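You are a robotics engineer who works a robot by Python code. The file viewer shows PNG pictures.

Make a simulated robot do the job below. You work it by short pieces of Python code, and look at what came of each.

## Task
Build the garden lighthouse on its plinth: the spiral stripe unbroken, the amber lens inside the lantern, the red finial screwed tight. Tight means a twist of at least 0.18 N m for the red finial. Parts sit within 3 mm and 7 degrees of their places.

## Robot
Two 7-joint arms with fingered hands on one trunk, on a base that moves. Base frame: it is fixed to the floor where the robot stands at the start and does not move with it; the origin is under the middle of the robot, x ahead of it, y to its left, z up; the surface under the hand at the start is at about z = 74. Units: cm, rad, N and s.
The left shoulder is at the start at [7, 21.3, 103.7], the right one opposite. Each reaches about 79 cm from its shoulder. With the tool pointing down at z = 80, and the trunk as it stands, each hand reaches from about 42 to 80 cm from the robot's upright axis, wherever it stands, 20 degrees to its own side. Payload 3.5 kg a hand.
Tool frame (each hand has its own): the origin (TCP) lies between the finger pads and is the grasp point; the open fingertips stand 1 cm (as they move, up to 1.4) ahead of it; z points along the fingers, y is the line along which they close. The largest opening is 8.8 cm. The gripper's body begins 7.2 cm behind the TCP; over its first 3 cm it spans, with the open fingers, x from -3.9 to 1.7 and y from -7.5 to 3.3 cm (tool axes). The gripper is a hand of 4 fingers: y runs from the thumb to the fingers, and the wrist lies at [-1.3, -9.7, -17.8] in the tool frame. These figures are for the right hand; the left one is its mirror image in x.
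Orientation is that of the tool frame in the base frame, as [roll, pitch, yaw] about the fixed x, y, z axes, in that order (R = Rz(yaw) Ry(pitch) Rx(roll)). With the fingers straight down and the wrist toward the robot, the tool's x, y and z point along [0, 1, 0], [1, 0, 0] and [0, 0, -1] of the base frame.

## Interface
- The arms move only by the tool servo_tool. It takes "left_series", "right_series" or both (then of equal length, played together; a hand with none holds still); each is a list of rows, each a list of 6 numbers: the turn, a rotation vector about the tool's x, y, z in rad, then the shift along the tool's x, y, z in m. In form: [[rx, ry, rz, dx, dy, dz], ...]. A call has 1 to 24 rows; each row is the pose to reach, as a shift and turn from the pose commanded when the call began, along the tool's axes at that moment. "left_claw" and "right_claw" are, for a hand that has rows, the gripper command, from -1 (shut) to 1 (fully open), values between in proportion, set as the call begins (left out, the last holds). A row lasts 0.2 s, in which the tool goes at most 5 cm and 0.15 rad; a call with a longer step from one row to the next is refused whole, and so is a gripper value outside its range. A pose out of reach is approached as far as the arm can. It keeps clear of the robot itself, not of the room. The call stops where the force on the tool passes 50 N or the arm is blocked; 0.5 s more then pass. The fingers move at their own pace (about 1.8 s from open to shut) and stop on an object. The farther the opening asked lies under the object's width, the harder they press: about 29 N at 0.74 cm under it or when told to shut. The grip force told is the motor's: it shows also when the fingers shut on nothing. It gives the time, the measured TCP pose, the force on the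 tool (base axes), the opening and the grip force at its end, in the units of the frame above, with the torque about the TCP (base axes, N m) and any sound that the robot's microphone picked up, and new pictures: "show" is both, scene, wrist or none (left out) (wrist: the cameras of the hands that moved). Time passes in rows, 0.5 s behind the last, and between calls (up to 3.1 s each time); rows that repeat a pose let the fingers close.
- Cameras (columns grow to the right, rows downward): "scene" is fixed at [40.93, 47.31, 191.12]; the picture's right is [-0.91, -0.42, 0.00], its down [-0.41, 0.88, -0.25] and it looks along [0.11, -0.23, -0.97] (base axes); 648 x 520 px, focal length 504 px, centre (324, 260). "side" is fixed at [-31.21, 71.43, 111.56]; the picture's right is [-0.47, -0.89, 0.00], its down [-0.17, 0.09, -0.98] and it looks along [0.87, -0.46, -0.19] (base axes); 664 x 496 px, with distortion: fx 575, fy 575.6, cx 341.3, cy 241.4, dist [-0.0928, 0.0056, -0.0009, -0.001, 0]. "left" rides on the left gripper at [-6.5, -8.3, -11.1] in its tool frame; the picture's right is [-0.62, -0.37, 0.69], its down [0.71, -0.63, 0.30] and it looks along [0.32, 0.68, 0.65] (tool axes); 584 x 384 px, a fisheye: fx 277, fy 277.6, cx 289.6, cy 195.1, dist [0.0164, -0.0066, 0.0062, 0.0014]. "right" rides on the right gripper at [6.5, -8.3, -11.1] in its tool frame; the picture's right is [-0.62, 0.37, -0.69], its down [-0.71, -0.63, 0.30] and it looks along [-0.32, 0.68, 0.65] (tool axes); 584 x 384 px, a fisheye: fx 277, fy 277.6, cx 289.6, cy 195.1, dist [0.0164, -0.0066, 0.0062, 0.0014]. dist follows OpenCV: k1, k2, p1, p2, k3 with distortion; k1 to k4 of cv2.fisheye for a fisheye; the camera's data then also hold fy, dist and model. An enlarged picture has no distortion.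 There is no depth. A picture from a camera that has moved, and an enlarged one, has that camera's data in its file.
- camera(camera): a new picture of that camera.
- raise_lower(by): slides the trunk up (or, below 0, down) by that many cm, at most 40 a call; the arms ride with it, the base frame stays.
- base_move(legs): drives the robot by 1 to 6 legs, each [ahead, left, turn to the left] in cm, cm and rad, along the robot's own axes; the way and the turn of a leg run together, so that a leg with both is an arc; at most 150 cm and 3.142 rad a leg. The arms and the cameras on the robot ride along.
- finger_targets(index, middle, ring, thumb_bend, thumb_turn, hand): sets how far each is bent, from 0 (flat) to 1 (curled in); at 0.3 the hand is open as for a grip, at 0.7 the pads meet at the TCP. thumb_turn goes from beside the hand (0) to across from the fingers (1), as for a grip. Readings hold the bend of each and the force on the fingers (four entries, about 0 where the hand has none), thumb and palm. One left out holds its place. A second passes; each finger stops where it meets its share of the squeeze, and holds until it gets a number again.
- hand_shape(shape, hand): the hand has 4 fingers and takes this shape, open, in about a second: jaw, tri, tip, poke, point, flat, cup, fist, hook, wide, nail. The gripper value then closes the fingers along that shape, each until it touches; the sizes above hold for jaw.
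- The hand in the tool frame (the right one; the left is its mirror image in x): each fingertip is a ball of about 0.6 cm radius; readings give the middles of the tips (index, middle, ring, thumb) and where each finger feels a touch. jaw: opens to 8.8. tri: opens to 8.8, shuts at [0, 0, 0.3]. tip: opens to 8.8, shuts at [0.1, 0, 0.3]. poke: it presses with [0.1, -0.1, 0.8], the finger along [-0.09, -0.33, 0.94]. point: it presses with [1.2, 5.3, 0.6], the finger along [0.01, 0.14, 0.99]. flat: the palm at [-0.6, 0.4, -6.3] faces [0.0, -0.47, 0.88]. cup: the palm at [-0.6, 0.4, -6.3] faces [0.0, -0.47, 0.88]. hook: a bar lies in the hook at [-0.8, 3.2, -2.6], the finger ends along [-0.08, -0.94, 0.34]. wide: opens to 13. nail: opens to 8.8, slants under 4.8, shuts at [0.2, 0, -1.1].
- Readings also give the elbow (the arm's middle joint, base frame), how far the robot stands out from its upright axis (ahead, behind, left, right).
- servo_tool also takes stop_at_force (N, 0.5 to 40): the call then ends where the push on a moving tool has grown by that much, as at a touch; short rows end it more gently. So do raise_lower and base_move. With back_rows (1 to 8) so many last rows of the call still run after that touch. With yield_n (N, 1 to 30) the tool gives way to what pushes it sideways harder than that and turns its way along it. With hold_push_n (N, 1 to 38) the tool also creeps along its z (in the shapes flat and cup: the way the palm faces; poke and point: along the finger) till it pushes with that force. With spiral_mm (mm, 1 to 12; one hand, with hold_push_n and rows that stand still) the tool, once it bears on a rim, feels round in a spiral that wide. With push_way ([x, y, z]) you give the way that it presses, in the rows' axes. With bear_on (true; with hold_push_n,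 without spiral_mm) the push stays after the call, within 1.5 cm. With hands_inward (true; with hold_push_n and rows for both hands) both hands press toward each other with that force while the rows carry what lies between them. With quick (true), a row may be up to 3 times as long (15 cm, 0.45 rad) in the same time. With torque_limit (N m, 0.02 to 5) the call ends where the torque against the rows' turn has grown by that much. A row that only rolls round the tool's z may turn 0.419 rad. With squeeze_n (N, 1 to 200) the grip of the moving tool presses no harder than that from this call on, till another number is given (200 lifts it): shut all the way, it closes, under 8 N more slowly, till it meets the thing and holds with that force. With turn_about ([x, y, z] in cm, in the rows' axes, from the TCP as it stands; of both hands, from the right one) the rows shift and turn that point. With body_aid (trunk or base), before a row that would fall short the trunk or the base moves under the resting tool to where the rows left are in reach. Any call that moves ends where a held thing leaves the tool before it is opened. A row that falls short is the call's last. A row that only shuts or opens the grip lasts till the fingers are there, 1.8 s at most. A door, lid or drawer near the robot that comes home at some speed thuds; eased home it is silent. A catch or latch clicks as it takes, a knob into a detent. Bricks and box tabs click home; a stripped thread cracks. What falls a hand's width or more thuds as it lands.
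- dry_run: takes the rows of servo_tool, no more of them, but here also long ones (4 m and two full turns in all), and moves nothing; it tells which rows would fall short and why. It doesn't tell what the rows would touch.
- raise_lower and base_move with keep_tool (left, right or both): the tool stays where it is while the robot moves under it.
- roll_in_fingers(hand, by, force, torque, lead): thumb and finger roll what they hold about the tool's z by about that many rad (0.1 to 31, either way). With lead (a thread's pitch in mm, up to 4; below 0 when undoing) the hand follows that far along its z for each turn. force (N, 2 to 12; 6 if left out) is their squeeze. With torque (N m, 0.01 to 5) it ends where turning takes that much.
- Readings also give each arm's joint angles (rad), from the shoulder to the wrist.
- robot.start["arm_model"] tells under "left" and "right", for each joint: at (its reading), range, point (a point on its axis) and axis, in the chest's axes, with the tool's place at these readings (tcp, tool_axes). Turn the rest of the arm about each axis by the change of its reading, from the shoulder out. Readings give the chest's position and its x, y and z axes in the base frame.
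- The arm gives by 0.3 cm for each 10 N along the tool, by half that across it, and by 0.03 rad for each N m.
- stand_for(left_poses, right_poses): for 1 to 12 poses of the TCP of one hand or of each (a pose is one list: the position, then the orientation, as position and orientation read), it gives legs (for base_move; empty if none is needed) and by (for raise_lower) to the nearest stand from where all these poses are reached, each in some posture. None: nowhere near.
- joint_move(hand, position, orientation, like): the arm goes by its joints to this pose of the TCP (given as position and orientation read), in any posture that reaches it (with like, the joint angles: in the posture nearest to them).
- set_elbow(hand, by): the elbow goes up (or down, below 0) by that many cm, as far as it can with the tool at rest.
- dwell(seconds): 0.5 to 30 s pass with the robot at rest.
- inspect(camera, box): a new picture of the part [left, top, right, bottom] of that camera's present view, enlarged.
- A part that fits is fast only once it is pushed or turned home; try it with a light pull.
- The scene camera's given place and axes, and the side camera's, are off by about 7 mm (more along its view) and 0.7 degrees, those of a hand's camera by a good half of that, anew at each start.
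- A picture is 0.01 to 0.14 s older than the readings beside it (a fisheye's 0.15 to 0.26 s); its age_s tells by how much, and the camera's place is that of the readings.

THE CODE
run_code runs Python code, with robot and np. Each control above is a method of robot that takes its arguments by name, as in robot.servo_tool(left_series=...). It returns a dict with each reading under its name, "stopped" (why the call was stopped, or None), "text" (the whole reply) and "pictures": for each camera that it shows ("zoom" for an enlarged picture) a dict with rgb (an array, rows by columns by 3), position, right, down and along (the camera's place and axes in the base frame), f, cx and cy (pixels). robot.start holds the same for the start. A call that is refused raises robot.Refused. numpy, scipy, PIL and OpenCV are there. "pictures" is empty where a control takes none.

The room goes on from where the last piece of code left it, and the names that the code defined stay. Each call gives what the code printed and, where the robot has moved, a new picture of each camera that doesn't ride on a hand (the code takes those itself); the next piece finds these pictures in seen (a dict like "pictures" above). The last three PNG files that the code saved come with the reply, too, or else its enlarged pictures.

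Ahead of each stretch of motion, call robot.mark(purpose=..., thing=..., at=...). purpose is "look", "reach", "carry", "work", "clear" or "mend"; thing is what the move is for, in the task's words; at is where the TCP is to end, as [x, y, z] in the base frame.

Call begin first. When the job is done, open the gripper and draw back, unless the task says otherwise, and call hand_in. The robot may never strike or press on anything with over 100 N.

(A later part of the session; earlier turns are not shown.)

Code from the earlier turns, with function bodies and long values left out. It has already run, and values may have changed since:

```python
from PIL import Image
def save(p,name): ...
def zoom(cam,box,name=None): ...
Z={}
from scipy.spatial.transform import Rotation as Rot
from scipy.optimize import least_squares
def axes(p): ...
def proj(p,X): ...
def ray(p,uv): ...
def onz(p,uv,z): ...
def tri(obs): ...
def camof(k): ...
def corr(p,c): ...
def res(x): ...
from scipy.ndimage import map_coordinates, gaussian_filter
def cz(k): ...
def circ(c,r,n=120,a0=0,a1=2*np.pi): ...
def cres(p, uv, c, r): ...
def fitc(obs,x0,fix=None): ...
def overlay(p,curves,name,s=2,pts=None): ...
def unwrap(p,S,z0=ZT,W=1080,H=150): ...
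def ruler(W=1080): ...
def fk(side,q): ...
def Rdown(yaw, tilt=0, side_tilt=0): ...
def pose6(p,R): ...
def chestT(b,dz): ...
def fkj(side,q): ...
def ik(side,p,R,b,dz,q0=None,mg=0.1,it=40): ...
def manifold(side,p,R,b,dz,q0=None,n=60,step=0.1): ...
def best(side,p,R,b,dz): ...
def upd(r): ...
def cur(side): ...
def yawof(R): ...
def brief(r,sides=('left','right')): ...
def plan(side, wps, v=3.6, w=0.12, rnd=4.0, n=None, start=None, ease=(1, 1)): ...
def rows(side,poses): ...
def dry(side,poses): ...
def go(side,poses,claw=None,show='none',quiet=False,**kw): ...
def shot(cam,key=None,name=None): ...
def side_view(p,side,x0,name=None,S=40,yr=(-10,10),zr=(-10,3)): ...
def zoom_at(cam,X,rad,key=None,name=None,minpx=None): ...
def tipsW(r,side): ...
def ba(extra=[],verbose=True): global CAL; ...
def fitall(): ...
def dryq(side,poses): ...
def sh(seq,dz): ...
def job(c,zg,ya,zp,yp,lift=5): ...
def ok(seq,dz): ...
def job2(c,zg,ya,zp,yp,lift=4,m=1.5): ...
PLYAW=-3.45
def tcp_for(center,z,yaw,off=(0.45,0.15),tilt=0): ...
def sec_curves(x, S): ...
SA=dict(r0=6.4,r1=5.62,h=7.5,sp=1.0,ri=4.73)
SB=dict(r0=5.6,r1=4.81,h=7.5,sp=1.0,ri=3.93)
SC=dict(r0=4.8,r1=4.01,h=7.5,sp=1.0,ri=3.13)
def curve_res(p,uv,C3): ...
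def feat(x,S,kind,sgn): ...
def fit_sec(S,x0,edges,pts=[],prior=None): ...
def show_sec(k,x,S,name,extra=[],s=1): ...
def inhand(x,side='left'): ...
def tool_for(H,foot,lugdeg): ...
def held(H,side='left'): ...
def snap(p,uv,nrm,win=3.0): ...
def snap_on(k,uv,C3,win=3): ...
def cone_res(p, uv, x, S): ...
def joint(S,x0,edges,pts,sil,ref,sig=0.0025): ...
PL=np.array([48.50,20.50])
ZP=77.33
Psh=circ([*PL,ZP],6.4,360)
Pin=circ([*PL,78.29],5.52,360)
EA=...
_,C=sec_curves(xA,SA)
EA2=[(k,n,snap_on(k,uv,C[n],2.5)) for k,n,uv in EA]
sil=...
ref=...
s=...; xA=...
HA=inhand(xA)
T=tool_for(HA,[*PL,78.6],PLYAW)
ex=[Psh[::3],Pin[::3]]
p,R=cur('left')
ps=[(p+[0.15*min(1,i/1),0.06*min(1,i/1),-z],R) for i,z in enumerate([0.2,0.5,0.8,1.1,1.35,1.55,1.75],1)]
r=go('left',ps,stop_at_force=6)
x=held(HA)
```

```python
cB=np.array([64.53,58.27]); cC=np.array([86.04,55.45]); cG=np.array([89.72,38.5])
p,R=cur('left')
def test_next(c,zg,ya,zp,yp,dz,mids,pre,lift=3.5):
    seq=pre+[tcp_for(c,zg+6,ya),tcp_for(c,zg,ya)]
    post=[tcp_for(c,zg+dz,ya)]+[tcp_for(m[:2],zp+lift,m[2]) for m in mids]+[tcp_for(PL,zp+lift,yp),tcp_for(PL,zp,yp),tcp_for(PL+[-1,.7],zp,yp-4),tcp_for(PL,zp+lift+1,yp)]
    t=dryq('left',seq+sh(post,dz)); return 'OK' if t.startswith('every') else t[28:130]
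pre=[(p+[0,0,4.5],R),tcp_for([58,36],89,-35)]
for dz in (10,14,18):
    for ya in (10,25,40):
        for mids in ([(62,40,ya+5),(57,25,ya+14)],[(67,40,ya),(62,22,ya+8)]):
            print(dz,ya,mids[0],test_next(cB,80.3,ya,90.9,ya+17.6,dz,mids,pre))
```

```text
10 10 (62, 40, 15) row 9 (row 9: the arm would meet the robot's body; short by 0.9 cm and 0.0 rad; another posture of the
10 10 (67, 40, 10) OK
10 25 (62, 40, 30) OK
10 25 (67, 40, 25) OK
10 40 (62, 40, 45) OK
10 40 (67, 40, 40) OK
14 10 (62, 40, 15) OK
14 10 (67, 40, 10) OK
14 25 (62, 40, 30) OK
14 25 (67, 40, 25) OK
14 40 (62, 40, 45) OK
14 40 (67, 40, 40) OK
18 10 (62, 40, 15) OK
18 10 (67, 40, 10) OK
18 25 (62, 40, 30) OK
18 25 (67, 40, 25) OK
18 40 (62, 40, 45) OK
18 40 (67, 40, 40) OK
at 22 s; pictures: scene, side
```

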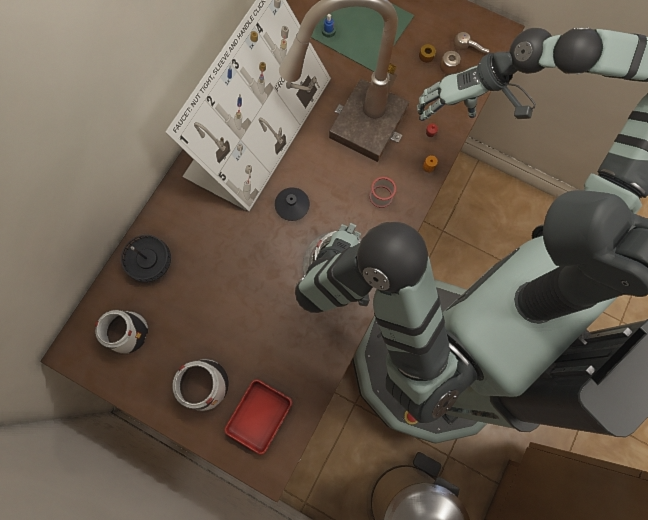

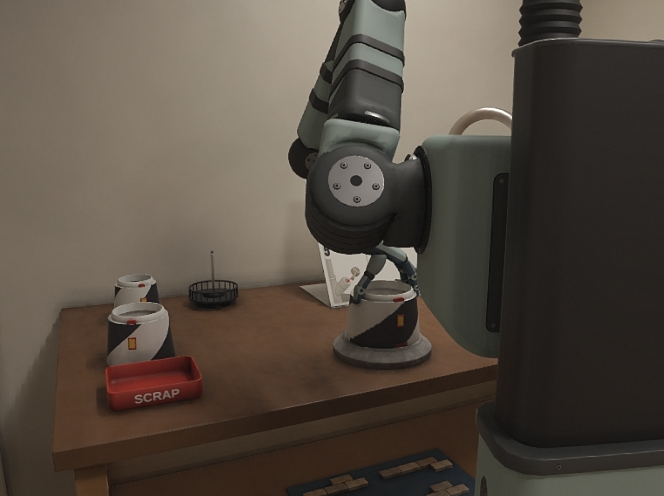

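```python
robot.mark(purpose='clear',thing='bottom tower section',at=[47.9,20.2,88.3])
r=upd(robot.servo_tool(left_series=[[0]*6],left_claw=1)); brief(r,('left',)); print(r['left_fingertips'])
p,R=cur('left'); YB=22
ps=plan('left',[(p+[0,0,5.0],R),tcp_for([58,36],89,-35),tcp_for(cB,86.5,YB-4,(0.6,0)),tcp_for(cB,84.2,YB,(0.6,0))],rnd=3.0,w=0.13)
print(len(ps),np.array([q for q,_ in ps])[:7]); t=dryq('left',ps); print(t)
if t.startswith('every') and r['left_gripper_width']>12.5:
    robot.mark(purpose='reach',thing='middle tower section',at=[64.8,57.7,80.3])
    go('left',ps)
    zoom_at('left',[*cB,80],8,'l_9B')
    xB=np.array([*cB,74.25,0,0,np.radians(159)])
    show_sec('l_9B',xB,SB,'z1.png')
    zoom_at('side',[*PL,80.5],10,'si_9'); show_sec('si_9',np.array([*PL,ZP,0,0,np.radians(PLYAW)]),SA,'z2.png')
    zoom_at('scene',[*PL,84],10,'sc_9'); show_sec('sc_9',np.array([*PL,ZP,0,0,np.radians(PLYAW)]),SA,'z3.png')
```

```text
t 23.9 stopped: None | base [10.34, 23.07, -0.404] chest z 103.74
  left [47.9  20.15 83.79] yaw -88.5 lean [2.52 0.16] F [-0.1, 0.0, -1.1] M [0.01, 0.04, 0.0] w 12.98 grip 0.1 [0.1, 0.1, 0.0, 0.0, 0.2, 0.0]
     q [2.608, -0.18, -0.346, 2.459, -0.935, 0.037, -1.251] elbow [38.99, 29.08, 127.58]
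[[-0.57, 7.07, -1.23], [0.87, 7.08, -1.11], [2.29, 7.07, -1.46], [0.02, -7.15, -1.26]]
19 [[47.9  20.15 84.86]
 [48.   20.32 87.34]
 [48.76 21.53 88.76]
 [50.03 23.56 88.84]
 [51.31 25.62 88.86]
 [52.6  27.67 88.89]
 [53.88 29.73 88.92]]
every row is in reach
t 28.1 stopped: None | base [10.34, 23.07, -0.404] chest z 103.88
  left [64.63 57.93 84.17] yaw 22.4 lean [-0.19 -0.08] F [0.6, -0.1, -0.8] M [0.01, 0.0, 0.0] w 12.98 grip 0.0 [0.0, 0.0, 0.0, 0.0, 0.1, 0.0]
     q [2.477, 0.222, -1.026, 2.11, -0.476, 0.215, 0.045] elbow [45.7, 40.62, 125.18]
at 28 s; pictures: scene, side, z1.png, z2.png, z3.png
```

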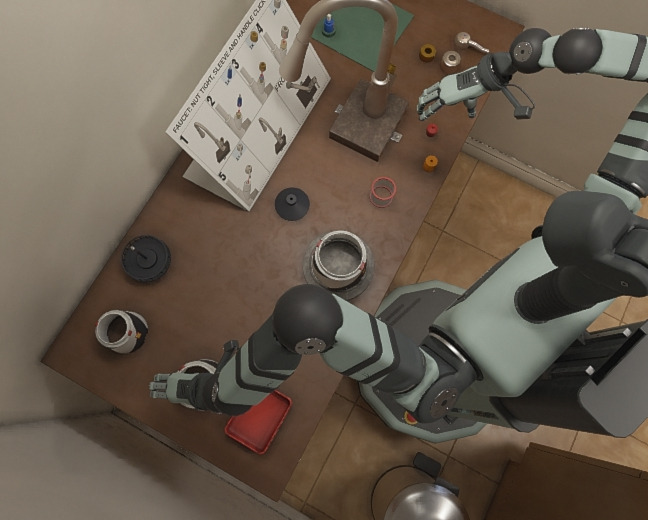

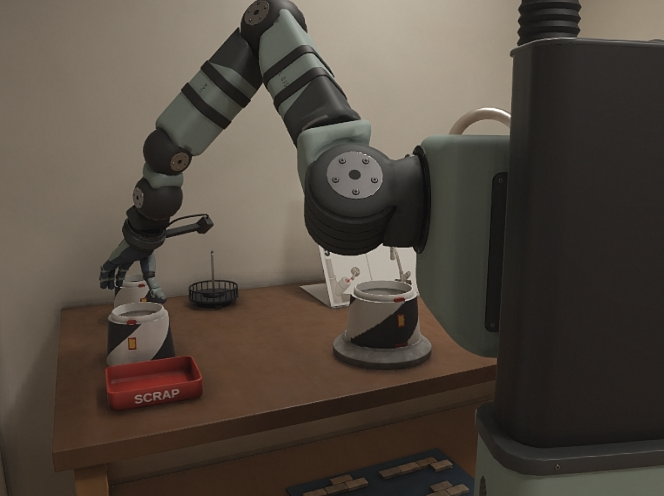

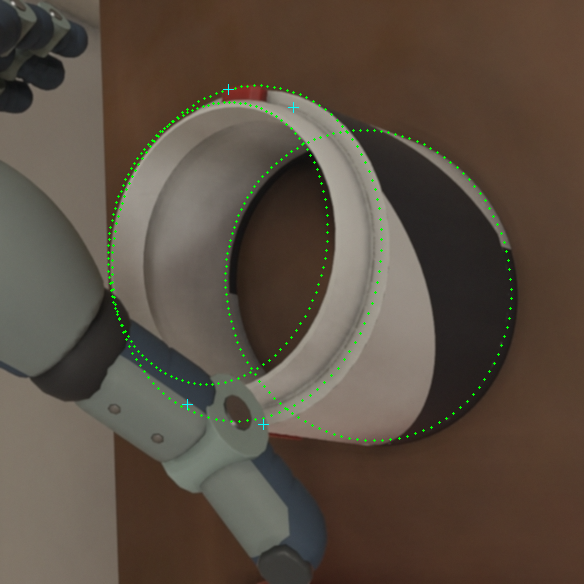

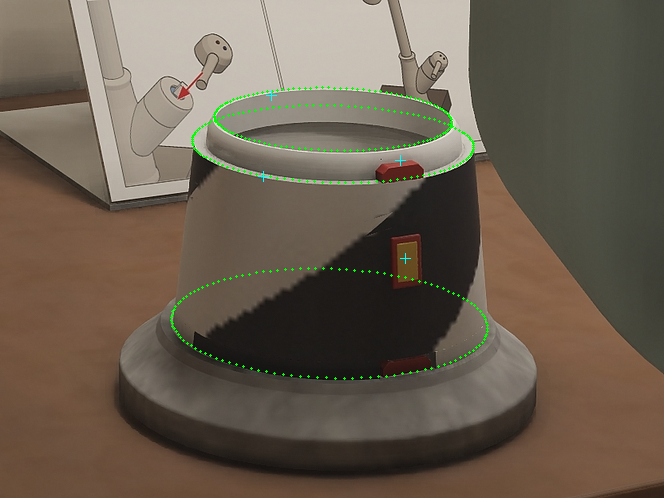

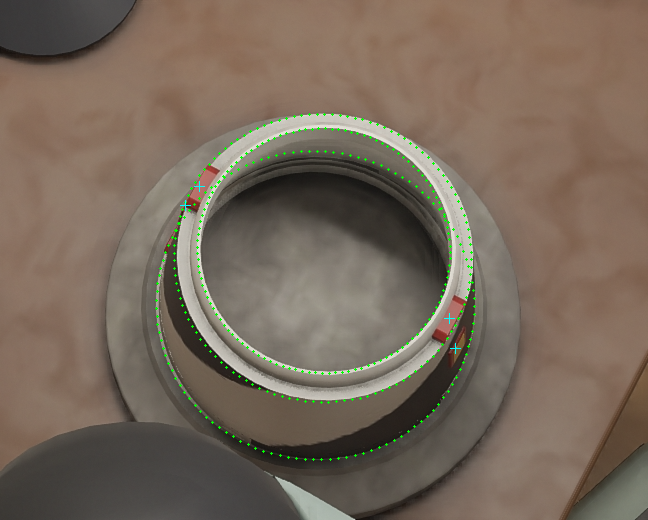

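```python
cB2=cB+np.array([-0.15,-0.03])
ps=plan('left',[tcp_for(cB2,80.7,YB,(0.6,0.3))],n=3)
r=go('left',ps)
r=upd(robot.servo_tool(left_series=[[0]*6]*4,left_claw=-1,squeeze_n=15)); brief(r,('left',)); print(r.get('left_touch'),r['left_fingertips'],r.get('left_mean force'))
zoom_at('left',[*cB,80],8,'l_10B'); show_sec('l_10B',xB,SB,'z1.png')
zoom_at('side',[*cB,80],9,'si_10B'); show_sec('si_10B',xB,SB,'z2.png')
```

```text
t 29.1 stopped: None | base [10.34, 23.07, -0.404] chest z 103.88
  left [64.18 57.6  80.95] yaw 21.8 lean [0.33 0.19] F [0.3, 0.0, -0.4] M [-0.02, 0.01, -0.01] w 12.98 grip 0.1 [0.1, 0.1, 0.0, 0.1, 0.1, 0.0]
     q [2.402, 0.278, -0.969, 2.122, -0.464, 0.33, 0.031] elbow [47.45, 41.6, 123.22]
t 32.0 stopped: None | base [10.34, 23.07, -0.404] chest z 103.88
  left [64.24 57.65 80.88] yaw 21.8 lean [0.44 0.24] F [-0.1, 0.0, 1.1] M [0.0, -0.05, 0.01] w 9.72 grip 15.1 [4.9, 4.6, 2.9, 0.0, 11.3, 0.0]
     q [2.403, 0.278, -0.97, 2.122, -0.464, 0.33, 0.031] elbow [47.45, 41.6, 123.22]
[[-0.4, 4.92, -0.26], [0.85, 5.01, 0.14], [2.18, 4.65, -0.07], [-0.03, -4.44, -0.11]] [[-0.57, 5.33, -0.19], [1.03, 5.43, 0.13], [2.34, 5.03, -0.04], [-0.15, -4.96, 0.04]] [0.09, 0.12, 0.36]
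at 32 s; pictures: scene, side, z1.png, z2.png
```

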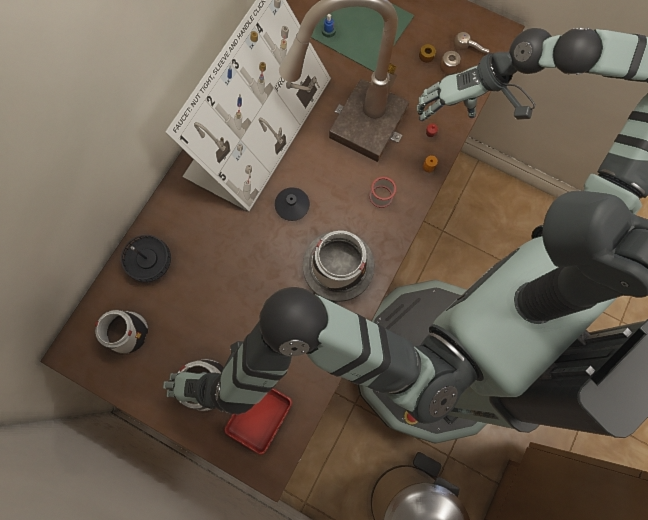

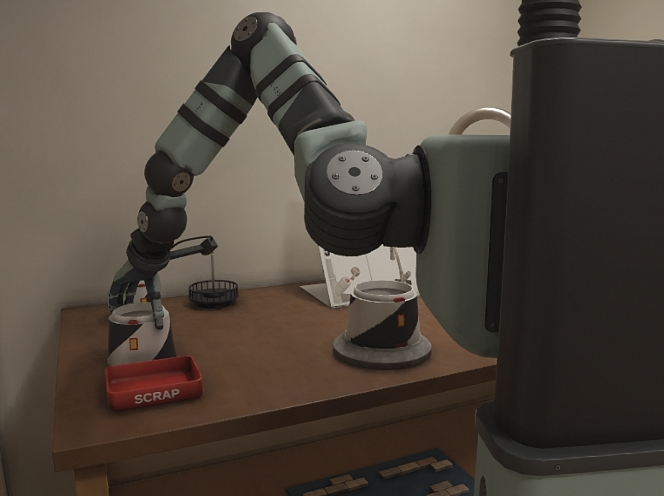

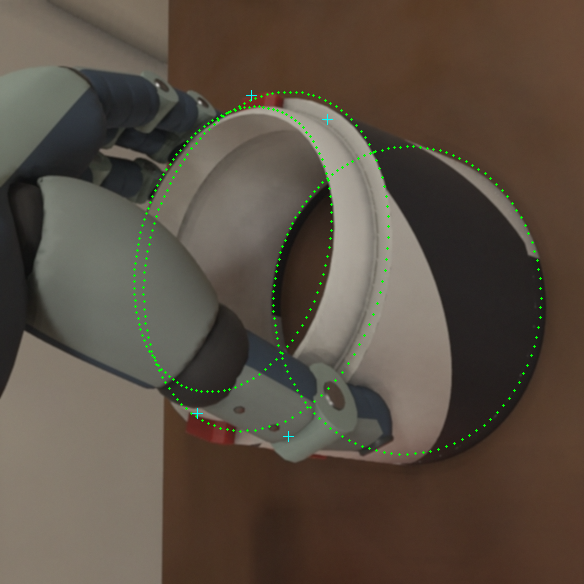

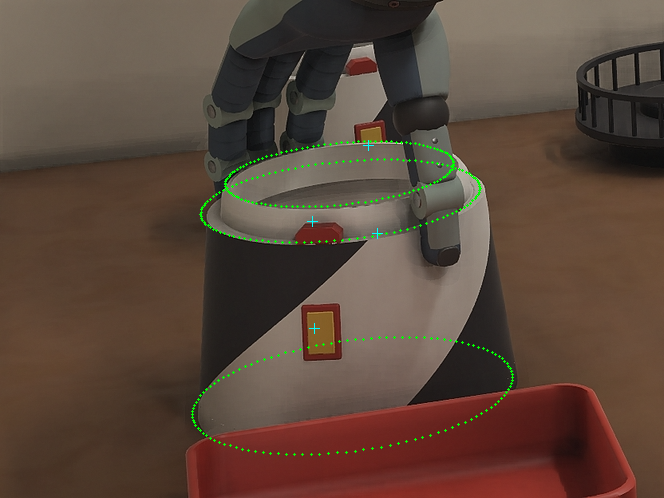

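```python
xB=np.array([cB[0]-0.2,cB[1]-0.1,74.25,0,0,np.radians(-20)]); HB=inhand(xB)
robot.mark(purpose='carry',thing='middle tower section',at=[48.6,19.9,91.5])
r=upd(robot.raise_lower(by=11)); brief(r); print(r.get('left_touch'),r['left_fingertips'])
x=held(HB)
zoom_at('left',x[:3]+[0,0,5],8,'l_11B','z1.png'); zoom_at('side',x[:3]+[0,0,4],8,'si_11B','z2.png')
p,R=cur('left'); T=tool_for(HB,[*PL,86.9],PLYAW); print(T[0],yawof(T[1]))
ps=plan('left',[tool_for(HB,[63,40,87.6],-13),tool_for(HB,[57,25,87.8],-6),T],v=3.3,rnd=7)
print(len(ps),dryq('left',ps+[tool_for(HB,[*PL,84.5],PLYAW),tool_for(HB,[*(PL+[-1,1]),84.5],PLYAW-4),(T[0]+[0,0,4],T[1])]))
```

```text
t 33.9 stopped: None | base [10.34, 23.07, -0.404] chest z 114.59
  left [64.3  57.43 91.86] yaw 21.7 lean [0.3  0.12] F [-0.2, 0.0, -1.1] M [0.0, -0.01, 0.0] w 8.75 grip 14.7 [5.6, 5.8, 3.6, 0.0, 15.1, 0.0]
     q [2.412, 0.283, -0.967, 2.122, -0.456, 0.325, 0.026] elbow [47.15, 41.63, 134.1]
  right [ 40.34 -10.49 111.98] yaw 26.7 lean [ 0.36 -0.01] F [-0.2, -0.1, 0.3] M [0.0, -0.01, -0.01] w 8.75 grip 0.0 [0.0, 0.1, 0.0, 0.0, 0.1, 0.0]
     q [2.705, 1.054, 1.011, 2.136, 0.974, -0.508, -1.133] elbow [6.23, -25.01, 129.39]
[[-0.29, 5.11, -0.31], [0.94, 5.11, 0.07], [2.23, 4.79, 0.03], [-0.15, -4.39, -0.15]] [[-0.64, 5.45, -0.19], [0.84, 5.48, 0.11], [2.26, 5.17, -0.13], [-0.07, -4.86, 0.07]]
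[48.56 19.98 93.53] 38.39086927471622
16 every row is in reach
at 34 s; pictures: scene, side, z1.png, z2.png
```

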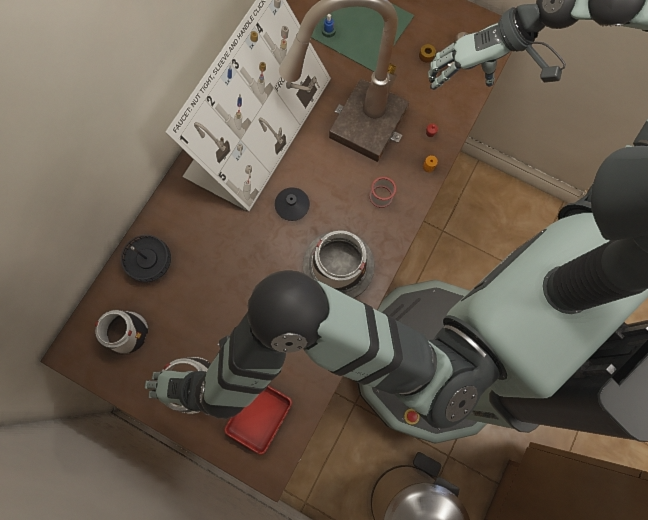

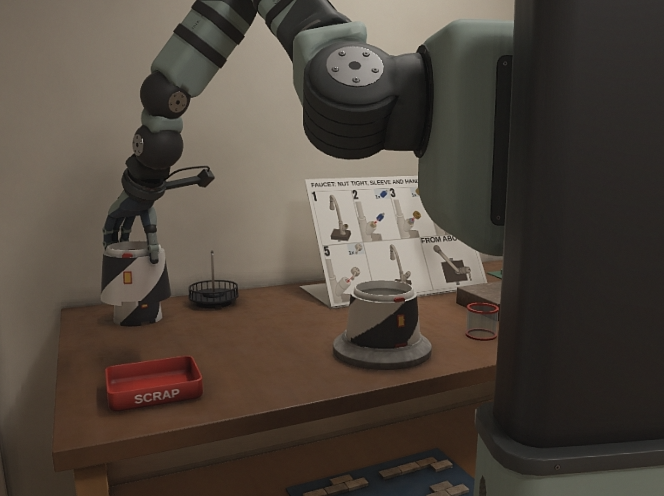

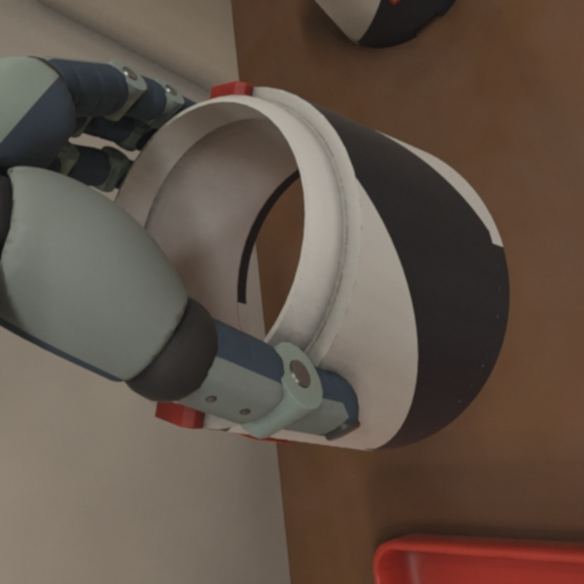

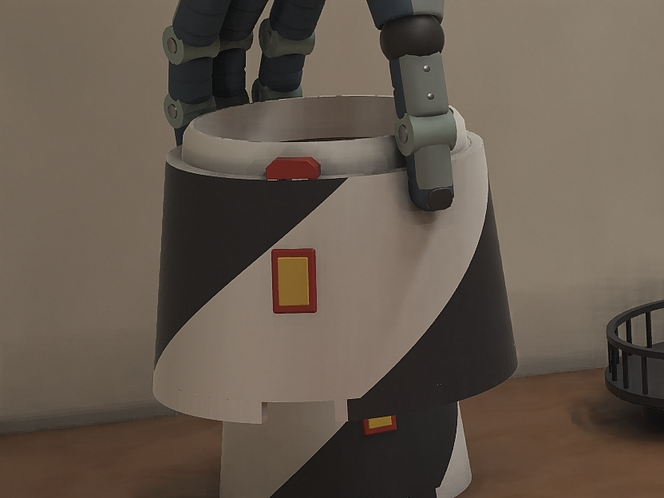

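```python
r=go('left',ps); print(r.get('left_touch'))
x=held(HB); print(x[:3],np.degrees(x[3:]))
xA0=np.array([*PL,ZP,0,0,np.radians(PLYAW)])
zoom_at('side',[*PL,88],9,'si_12','z1.png'); zoom_at('right',[*PL,88],9,'r_12','z2.png'); zoom_at('left',[*PL,89],9,'l_12','z3.png');
```

```text
t 37.7 stopped: None | base [10.34, 23.07, -0.404] chest z 114.74
  left [48.77 20.01 93.63] yaw 38.4 lean [0.4  0.47] F [0.4, -1.2, -1.1] M [0.01, -0.03, 0.0] w 8.75 grip 15.6 [4.9, 5.5, 4.4, 0.0, 14.5, 0.0]
     q [2.522, -0.239, 0.813, 2.283, 0.983, -0.337, 1.595] elbow [37.89, 24.8, 136.54]
[[-0.36, 5.03, -0.33], [0.89, 5.06, 0.16], [2.18, 4.7, 0.13], [0.03, -4.32, -0.35]]
[48.71 20.55 87.  ] [ 0.12 -0.05 -3.44]
at 38 s; pictures: scene, side, z1.png, z2.png, z3.png
```

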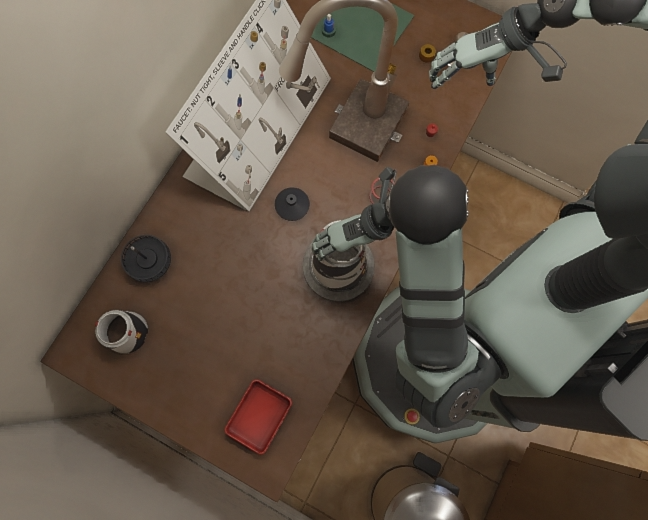

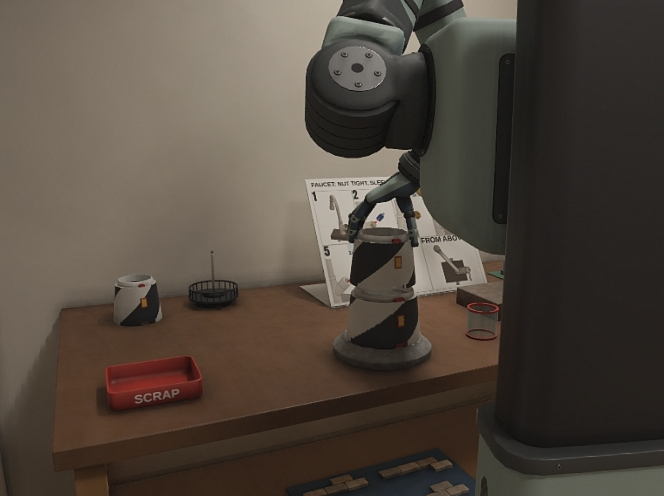

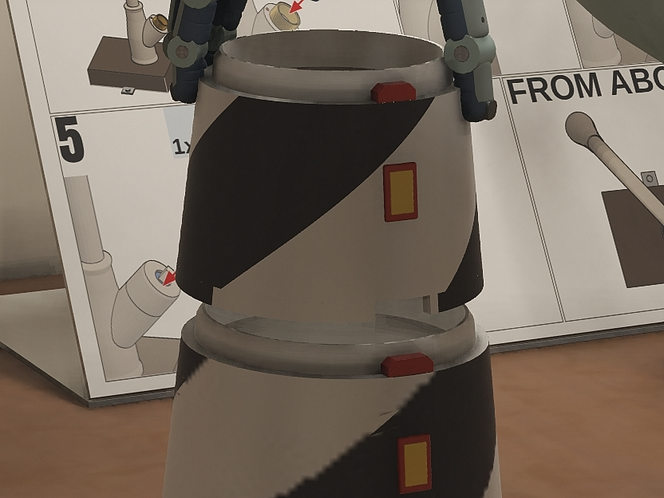

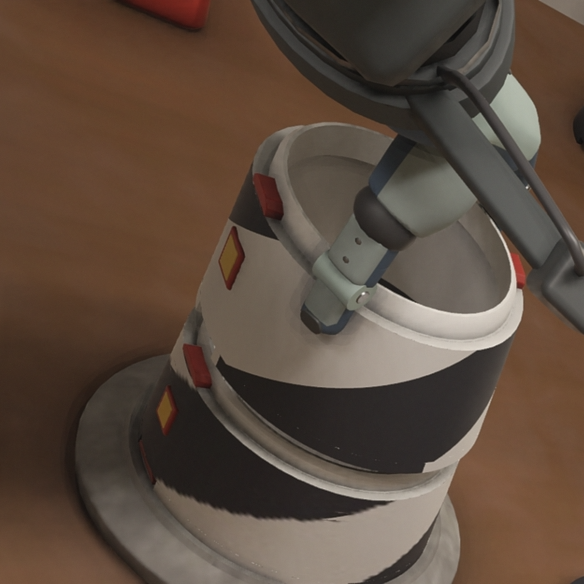

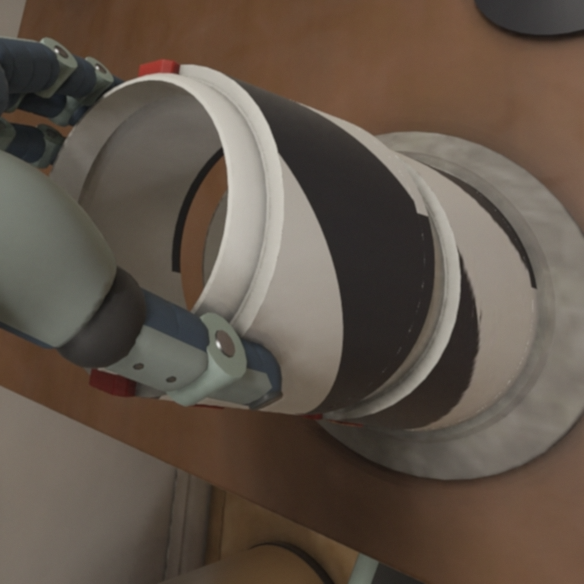

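```python
_,CA=sec_curves(xA0,SA)
E=[('si_12','in',[(330,30),(443,50),(330,69),(260,63),(400,34),(400,66),(221,46)]),('si_12','sh',[(330,103),(240,96),(430,97)]),('si_12','b',[(320,325),(210,304),(260,319),(370,325),(445,308),(470,298),(185,294)]),
 ('r_12','in',[(286,160),(335,123),(450,315),(510,270),(400,299)]),('r_12','sh',[(253,165),(290,255),(460,351),(400,334),(515,330)]),('r_12','b',[(410,474),(330,459),(260,414),(220,368),(450,465)]),
 ('l_12','in',[(160,79),(226,190),(205,110),(212,275),(90,118)]),('l_12','sh',[(200,66),(283,200),(265,300),(260,115)]),('l_12','b',[(435,265),(420,335),(375,388),(428,217)])]
x0=held(HB); _,C=sec_curves(x0,SB); E2=[(k,n,snap_on(k,uv,C[n],2.5)) for k,n,uv in E]
sil=[('si_12',snap(Z['si_12'],np.array([(189,160.),(182,225),(177,270),(473,150),(478,220),(483,275)]),np.tile([1.,0],(6,1)),3)[0]),('r_12',snap(Z['r_12'],np.array([(238,200.),(208,272),(503,365),(480,420)]),np.tile([.92,.38],(4,1)),4)[0])]
ref=[(k,CA['sh'],snap_on(k,uv,CA['sh'],3)) for k,uv in [('si_12',[(181,338),(330,379),(489,340),(230,366),(460,362),(280,376)]),('r_12',[(380,501),(300,479),(230,424),(440,487)]),('l_12',[(460,280),(440,350),(380,408),(435,195)])]]+[('si_12',CA['in'],[(330,344),(260,338),(420,338)])]
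xB,s=joint(SB,x0,E2,[('si_12','lug',-1,(393,83)),('si_12','win',-1,(402,192)),('r_12','lug',-1,(270,194)),('r_12','win',-1,(230,257))],sil,ref)
print(np.round(s.fun,1))
show_sec('si_12',xB,SB,'z1.png',extra=[CA['sh'][::3]]);show_sec('r_12',xB,SB,'z2.png',extra=[CA['sh'][::3]]);show_sec('l_12',xB,SB,'z3.png',extra=[CA['sh'][::3]])
```

```text
foot [48.71 20.61 86.88] tilt [-0.5  -0.84] lug -3.7 rms 1.33 nudge [ 0.77 -0.13 -0.01 -0.    0.05 -0.  ]
[-0.5 -0.2  0.1 -0.  -0.  -0.1 -1.5  0.  -0.3  0.6 -0.1  0.2  0.3 -5.4  0.5  1.   0.4  0.5 -2.  -1.1  0.8 -1.5  1.3  0.1 -0.4 -0.6  0.2  0.2  0.   0.1  0.3
  0.4 -0.3  0.8  1.2 -0.1  0.8 -0.8  0.3 -0.8  0.4 -0.4 -0.6 -0.3 -0.1  1.  -0.5 -0.  -0.6 -0.3 -3.2  0.4  0.1 -0.7 -0.6 -0.4 -0.9 -0.8 -0.3 -0.9 -0.2 -1.6
 -5.2  0.7  0.1 -1.2  0.4 -0.1  0.3  0.3 -0.4  4.4  0.8 -0.   0.3  0.2 -0.  -0.6 -2.3 -1.   5.4 -0.9 -0.1 -0.   0.3 -0. ]
at 38 s; pictures: z1.png, z2.png, z3.png
```

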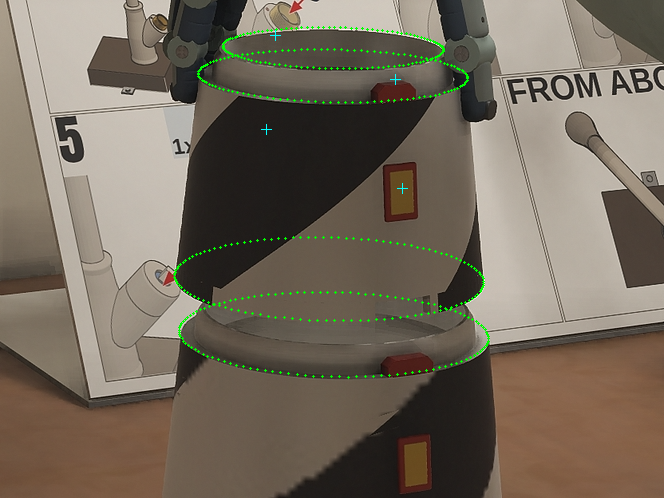

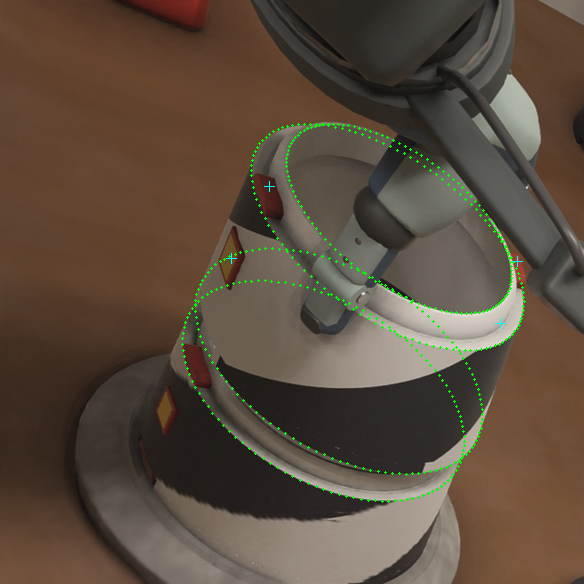

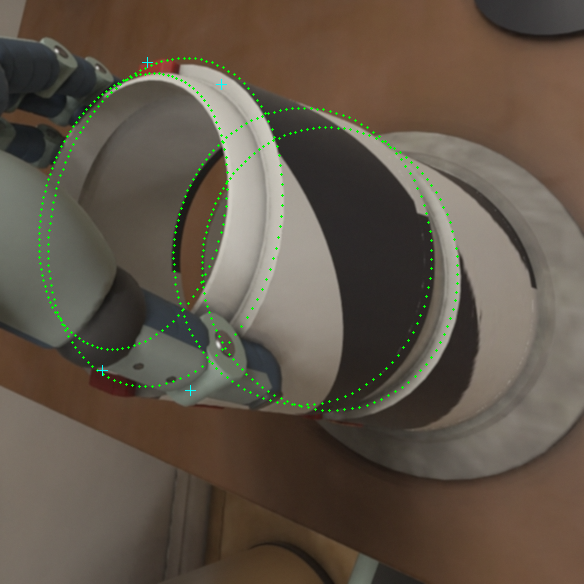

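```python
HB=inhand(xB)
def seat_path(H,z0,zs,yaw=PLYAW,c=None,side='left'):
    c=PL if c is None else c
    first=plan(side,[tool_for(H,[*c,z0],yaw)],n=2,ease=(1,0))
    return first+[tool_for(H,[*c,z],yaw) for z in zs]
ps=seat_path(HB,86.3,[86.0,85.7,85.4,85.1,84.85,84.6,84.35])
r=go('left',ps,stop_at_force=7); print(r.get('left_touch'))
x=held(HB); print(x[:3],np.degrees(x[3:]))
zoom_at('side',[*PL,86],9,'si_13','z1.png'); zoom_at('right',[*PL,86],9,'r_13','z2.png');
```

```text
t 40.3 stopped: stopped in row 9 (left hand): the force on the tool changed by as much as was asked; the commanded pose now lies on the row's line, as far along as the tool got | base [10.34, 23.07, -0.404] chest z 114.71
  left [48.75 19.83 91.54] yaw 38.9 lean [-0.33  0.91] F [0.6, -0.5, 1.6] M [0.05, -0.04, 0.01] w 8.75 grip 14.8 [4.8, 5.4, 4.4, 0.0, 14.1, 0.0]
     q [2.416, -0.243, 0.819, 2.248, 1.044, -0.298, 1.609] elbow [39.88, 23.28, 134.57]
[[-0.37, 5.04, -0.26], [0.9, 5.07, 0.24], [2.16, 4.69, 0.1], [0.06, -4.45, -0.3]]
[48.6  20.48 84.79] [-0.05 -0.11 -3.19]
at 40 s; pictures: scene, side, z1.png, z2.png
```

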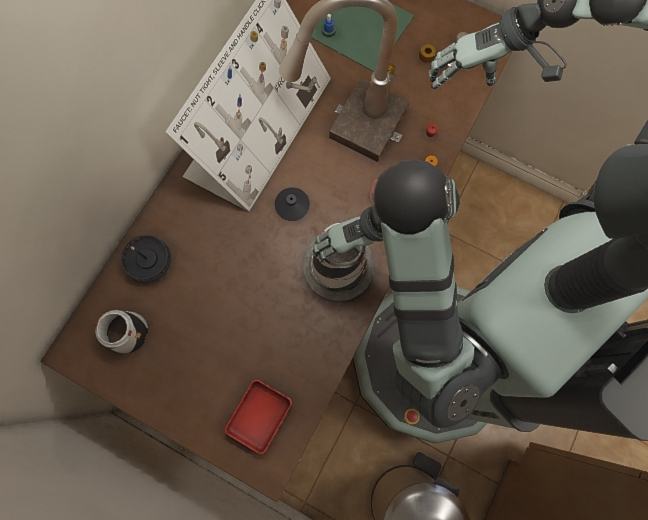

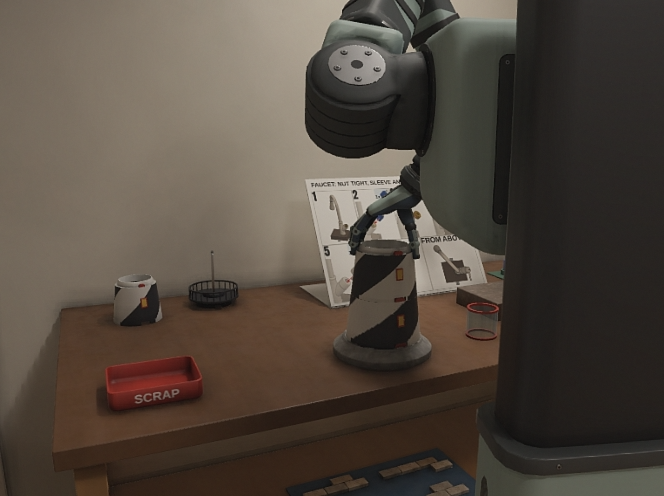

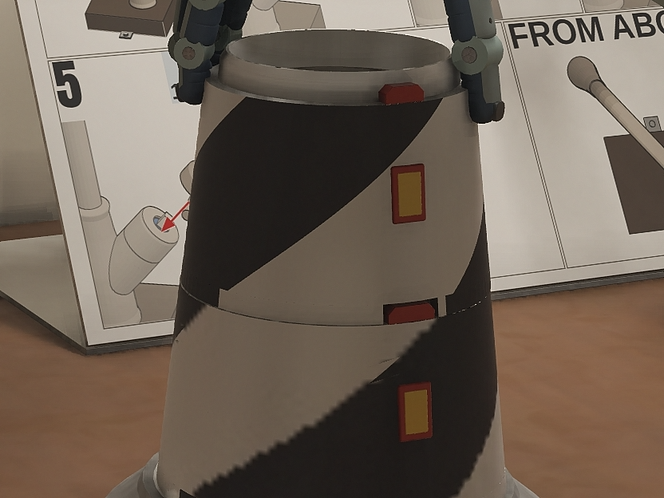

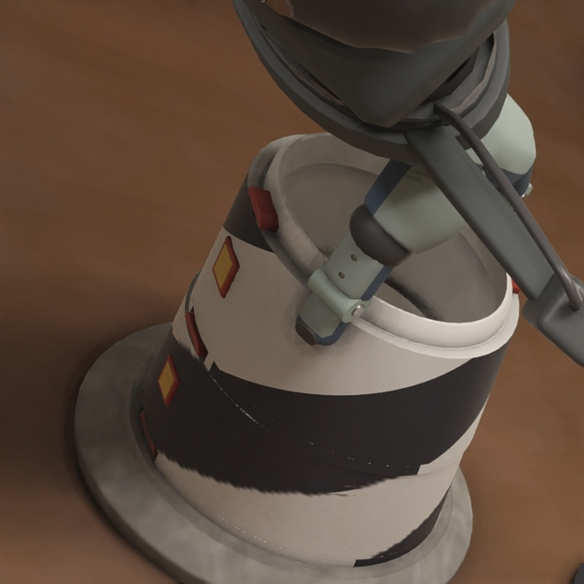

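```python
p,R=cur('left')
def test2(seq):
    t=dryq('left',seq); return 'OK' if t.startswith('every') else t[28:150]
for ya in (20,30,40,50):
    yp=ya-13.7
    for mid in ([(68,36,100),(57,23,102)],[(66,38,100)]):
        seq=[(p+[0,0,4.5],R),tcp_for([60,29],96,38),tcp_for(cC,86.5,ya),tcp_for(cC,80.6,ya),tcp_for(cC,86,ya)]+[tcp_for(m[:2],m[2],ya-7) for m in mid]+[tcp_for(PL,101.5,yp),tcp_for(PL,98.5,yp),tcp_for(PL+[-1,.7],98.5,yp-4),tcp_for(PL,103.5,yp)]
        print(ya,mid,test2(seq))
zoom_at('side',[*cG,76],7,'si_G2','z1.png')
im=np.asarray(Z['si_G2']['rgb'],float); Image.fromarray((255*np.clip(im/90,0,1)**0.7).astype('uint8')).save('z1.png')
```

```text
20 [(68, 36, 100), (57, 23, 102)] row 10, 11 (row 10: joint 4 at its end (1 is at the shoulder); short by 1.2 cm and 0.07 rad; another posture of the arm re
20 [(66, 38, 100)] row 9, 10 (row 9: joint 4 at its end (1 is at the shoulder); short by 1.3 cm and 0.052 rad; another posture of the arm rea
30 [(68, 36, 100), (57, 23, 102)] OK
30 [(66, 38, 100)] OK
40 [(68, 36, 100), (57, 23, 102)] OK
40 [(66, 38, 100)] OK
50 [(68, 36, 100), (57, 23, 102)] OK
50 [(66, 38, 100)] OK
at 40 s; pictures: scene, side, z1.png
```

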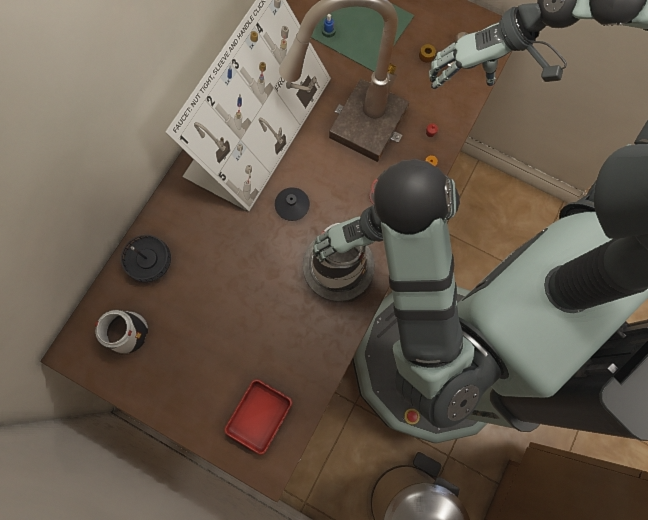

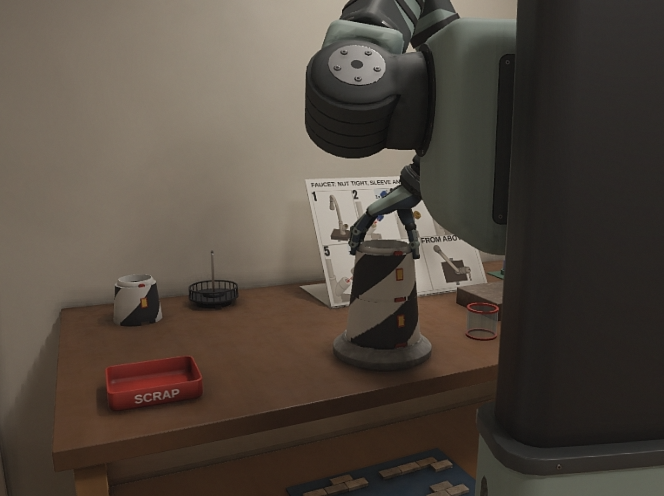

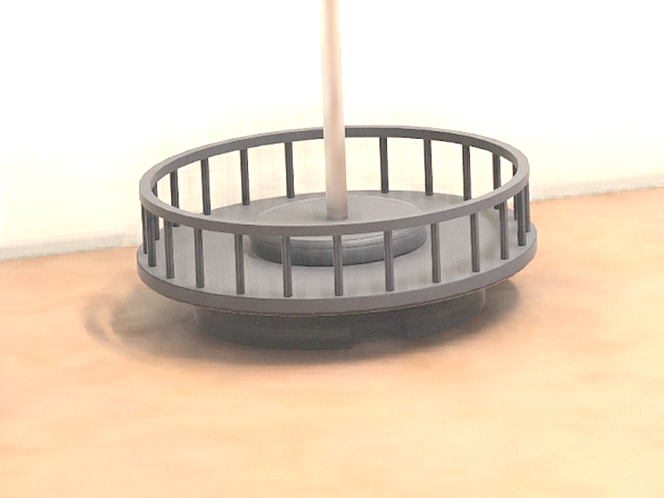

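```python
robot.mark(purpose='clear',thing='middle tower section',at=[48.7,19.8,96])
r=upd(robot.servo_tool(left_series=[[0]*6],left_claw=0.9)); brief(r,('left',)); print(r['left_fingertips'])
p,R=cur('left'); YC=42
ps=plan('left',[(p+[0,0,5.0],R),tcp_for([61,29],96,40),tcp_for(cC+[-2,-1.5],87.5,YC,(0.6,0.3)),tcp_for(cC,84.2,YC,(0.6,0.3))],rnd=3.0,v=3.8)
print(len(ps),np.array([q for q,_ in ps])[:5]); t=dryq('left',ps+[tcp_for(cC,80.5,YC,(0.6,0.3))]); print(t)
if t.startswith('every') and r['left_gripper_width']>11.5:
    robot.mark(purpose='reach',thing='top tower section',at=[86.2,54.8,80.7])
    go('left',ps)
    zoom_at('left',[*cC,80],7,'l_14C')
    xC=np.array([*cC,74.25,0,0,np.radians(10.3)])
    show_sec('l_14C',xC,SC,'z1.png')
    xB0=np.array([*PL,ZP+7.5,0,0,np.radians(PLYAW)])
    zoom_at('side',[*PL,88],9,'si_14'); show_sec('si_14',xB0,SB,'z2.png')
    zoom_at('left',[*cG,79],7,'l_14G','z3.png')
```

```text
t 42.7 stopped: None | base [10.34, 23.07, -0.404] chest z 114.71
  left [48.61 19.77 91.48] yaw 38.9 lean [-0.34  0.83] F [0.6, 0.4, 0.8] M [0.0, 0.0, -0.01] w 12.37 grip 0.0 [0.0, 0.1, 0.1, 0.0, 0.0, 0.1]
     q [2.414, -0.239, 0.817, 2.251, 1.042, -0.295, 1.611] elbow [40.07, 23.6, 134.33]
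[[-0.46, 6.7, -1.02], [0.9, 6.82, -0.81], [2.27, 6.78, -1.27], [-0.04, -6.77, -1.01]]
18 [[48.61 19.77 92.62]
 [48.92 19.98 95.2 ]
 [50.88 21.36 96.39]
 [53.88 23.45 96.28]
 [56.88 25.55 96.16]]
every row is in reach
t 47.3 stopped: None | base [10.34, 23.07, -0.404] chest z 114.78
  left [85.96 55.04 83.69] yaw 41.9 lean [-0.39  0.04] F [0.4, -0.1, 0.8] M [-0.02, -0.01, 0.0] w 12.35 grip 0.1 [0.1, 0.1, 0.0, 0.0, 0.1, 0.0]
     q [1.803, 0.571, 0.0, 0.874, 0.459, -0.276, 0.274] elbow [54.14, 44.41, 117.85]
at 47 s; pictures: scene, side, z1.png, z2.png, z3.png
```

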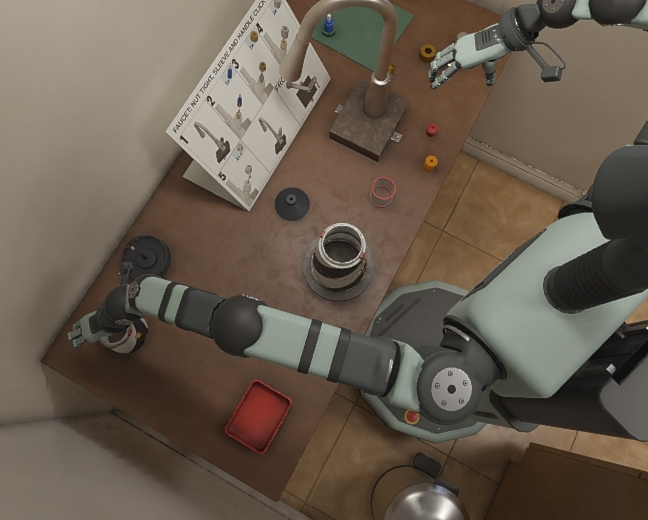

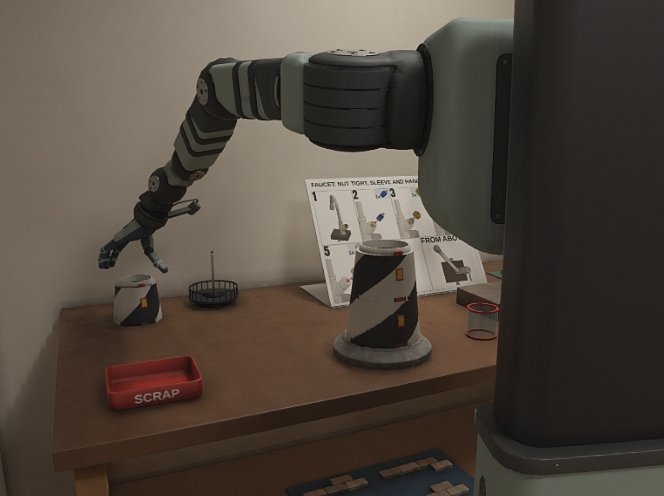

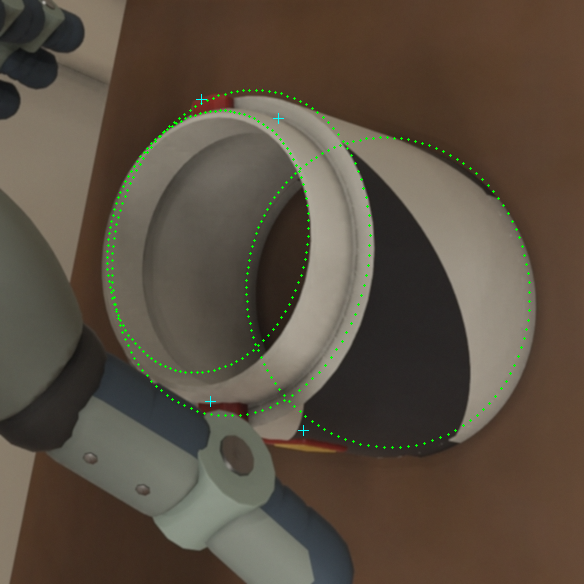

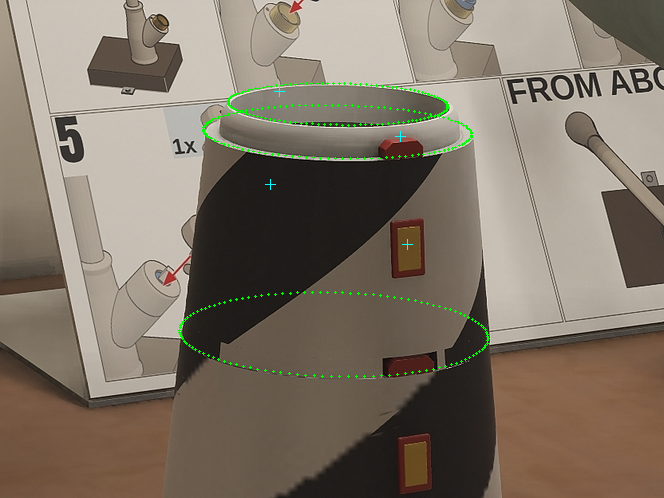

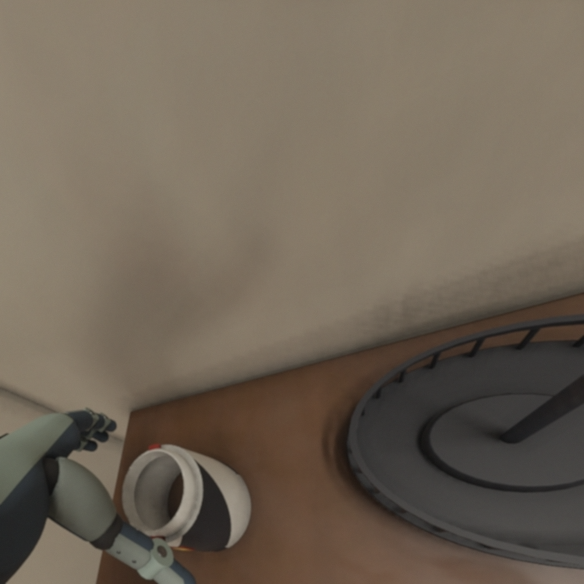

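```python
ps=plan('left',[tcp_for(cC,80.7,YC,(0.6,0.35))],n=3)
r=go('left',ps,claw=0.7)
r=upd(robot.servo_tool(left_series=[[0]*6]*3,left_claw=-1,squeeze_n=15)); brief(r,('left',)); print(r.get('left_touch'),r['left_fingertips'],r.get('left_mean force'))
zoom_at('left',[*cC,80],7,'l_15C'); show_sec('l_15C',xC,SC,'z1.png')
zoom_at('side',[*cC,80],9,'si_15C'); show_sec('si_15C',xC,SC,'z2.png')
```

```text
t 48.4 stopped: None | base [10.34, 23.07, -0.404] chest z 114.79
  left [86.24 54.65 80.85] yaw 41.8 lean [ 0.22 -0.19] F [0.9, 0.4, 0.0] M [0.02, 0.0, -0.01] w 11.0 grip 0.1 [0.0, 0.0, 0.0, 0.1, 0.1, 0.0]
     q [1.691, 0.56, 0.031, 0.787, 0.429, -0.274, 0.311] elbow [54.75, 44.1, 115.0]
t 50.8 stopped: None | base [10.34, 23.07, -0.404] chest z 114.79
  left [86.44 54.55 80.79] yaw 41.8 lean [ 0.22 -0.19] F [-0.4, -0.2, 1.1] M [-0.02, 0.0, 0.01] w 7.39 grip 15.1 [8.5, 3.6, 3.1, 0.0, 15.1, 0.1]
     q [1.693, 0.56, 0.031, 0.789, 0.429, -0.274, 0.311] elbow [54.01, 44.2, 115.11]
[[-0.41, 3.67, 0.32], [1.01, 3.92, 0.42], [2.37, 3.54, 0.06], [-0.02, -4.1, -0.18]] [[-0.48, 4.0, 0.3], [0.93, 4.24, 0.27], [2.26, 3.97, -0.01], [-0.15, -4.5, 0.22]] [0.04, 0.0, 0.39]
at 51 s; pictures: scene, side, z1.png, z2.png
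```

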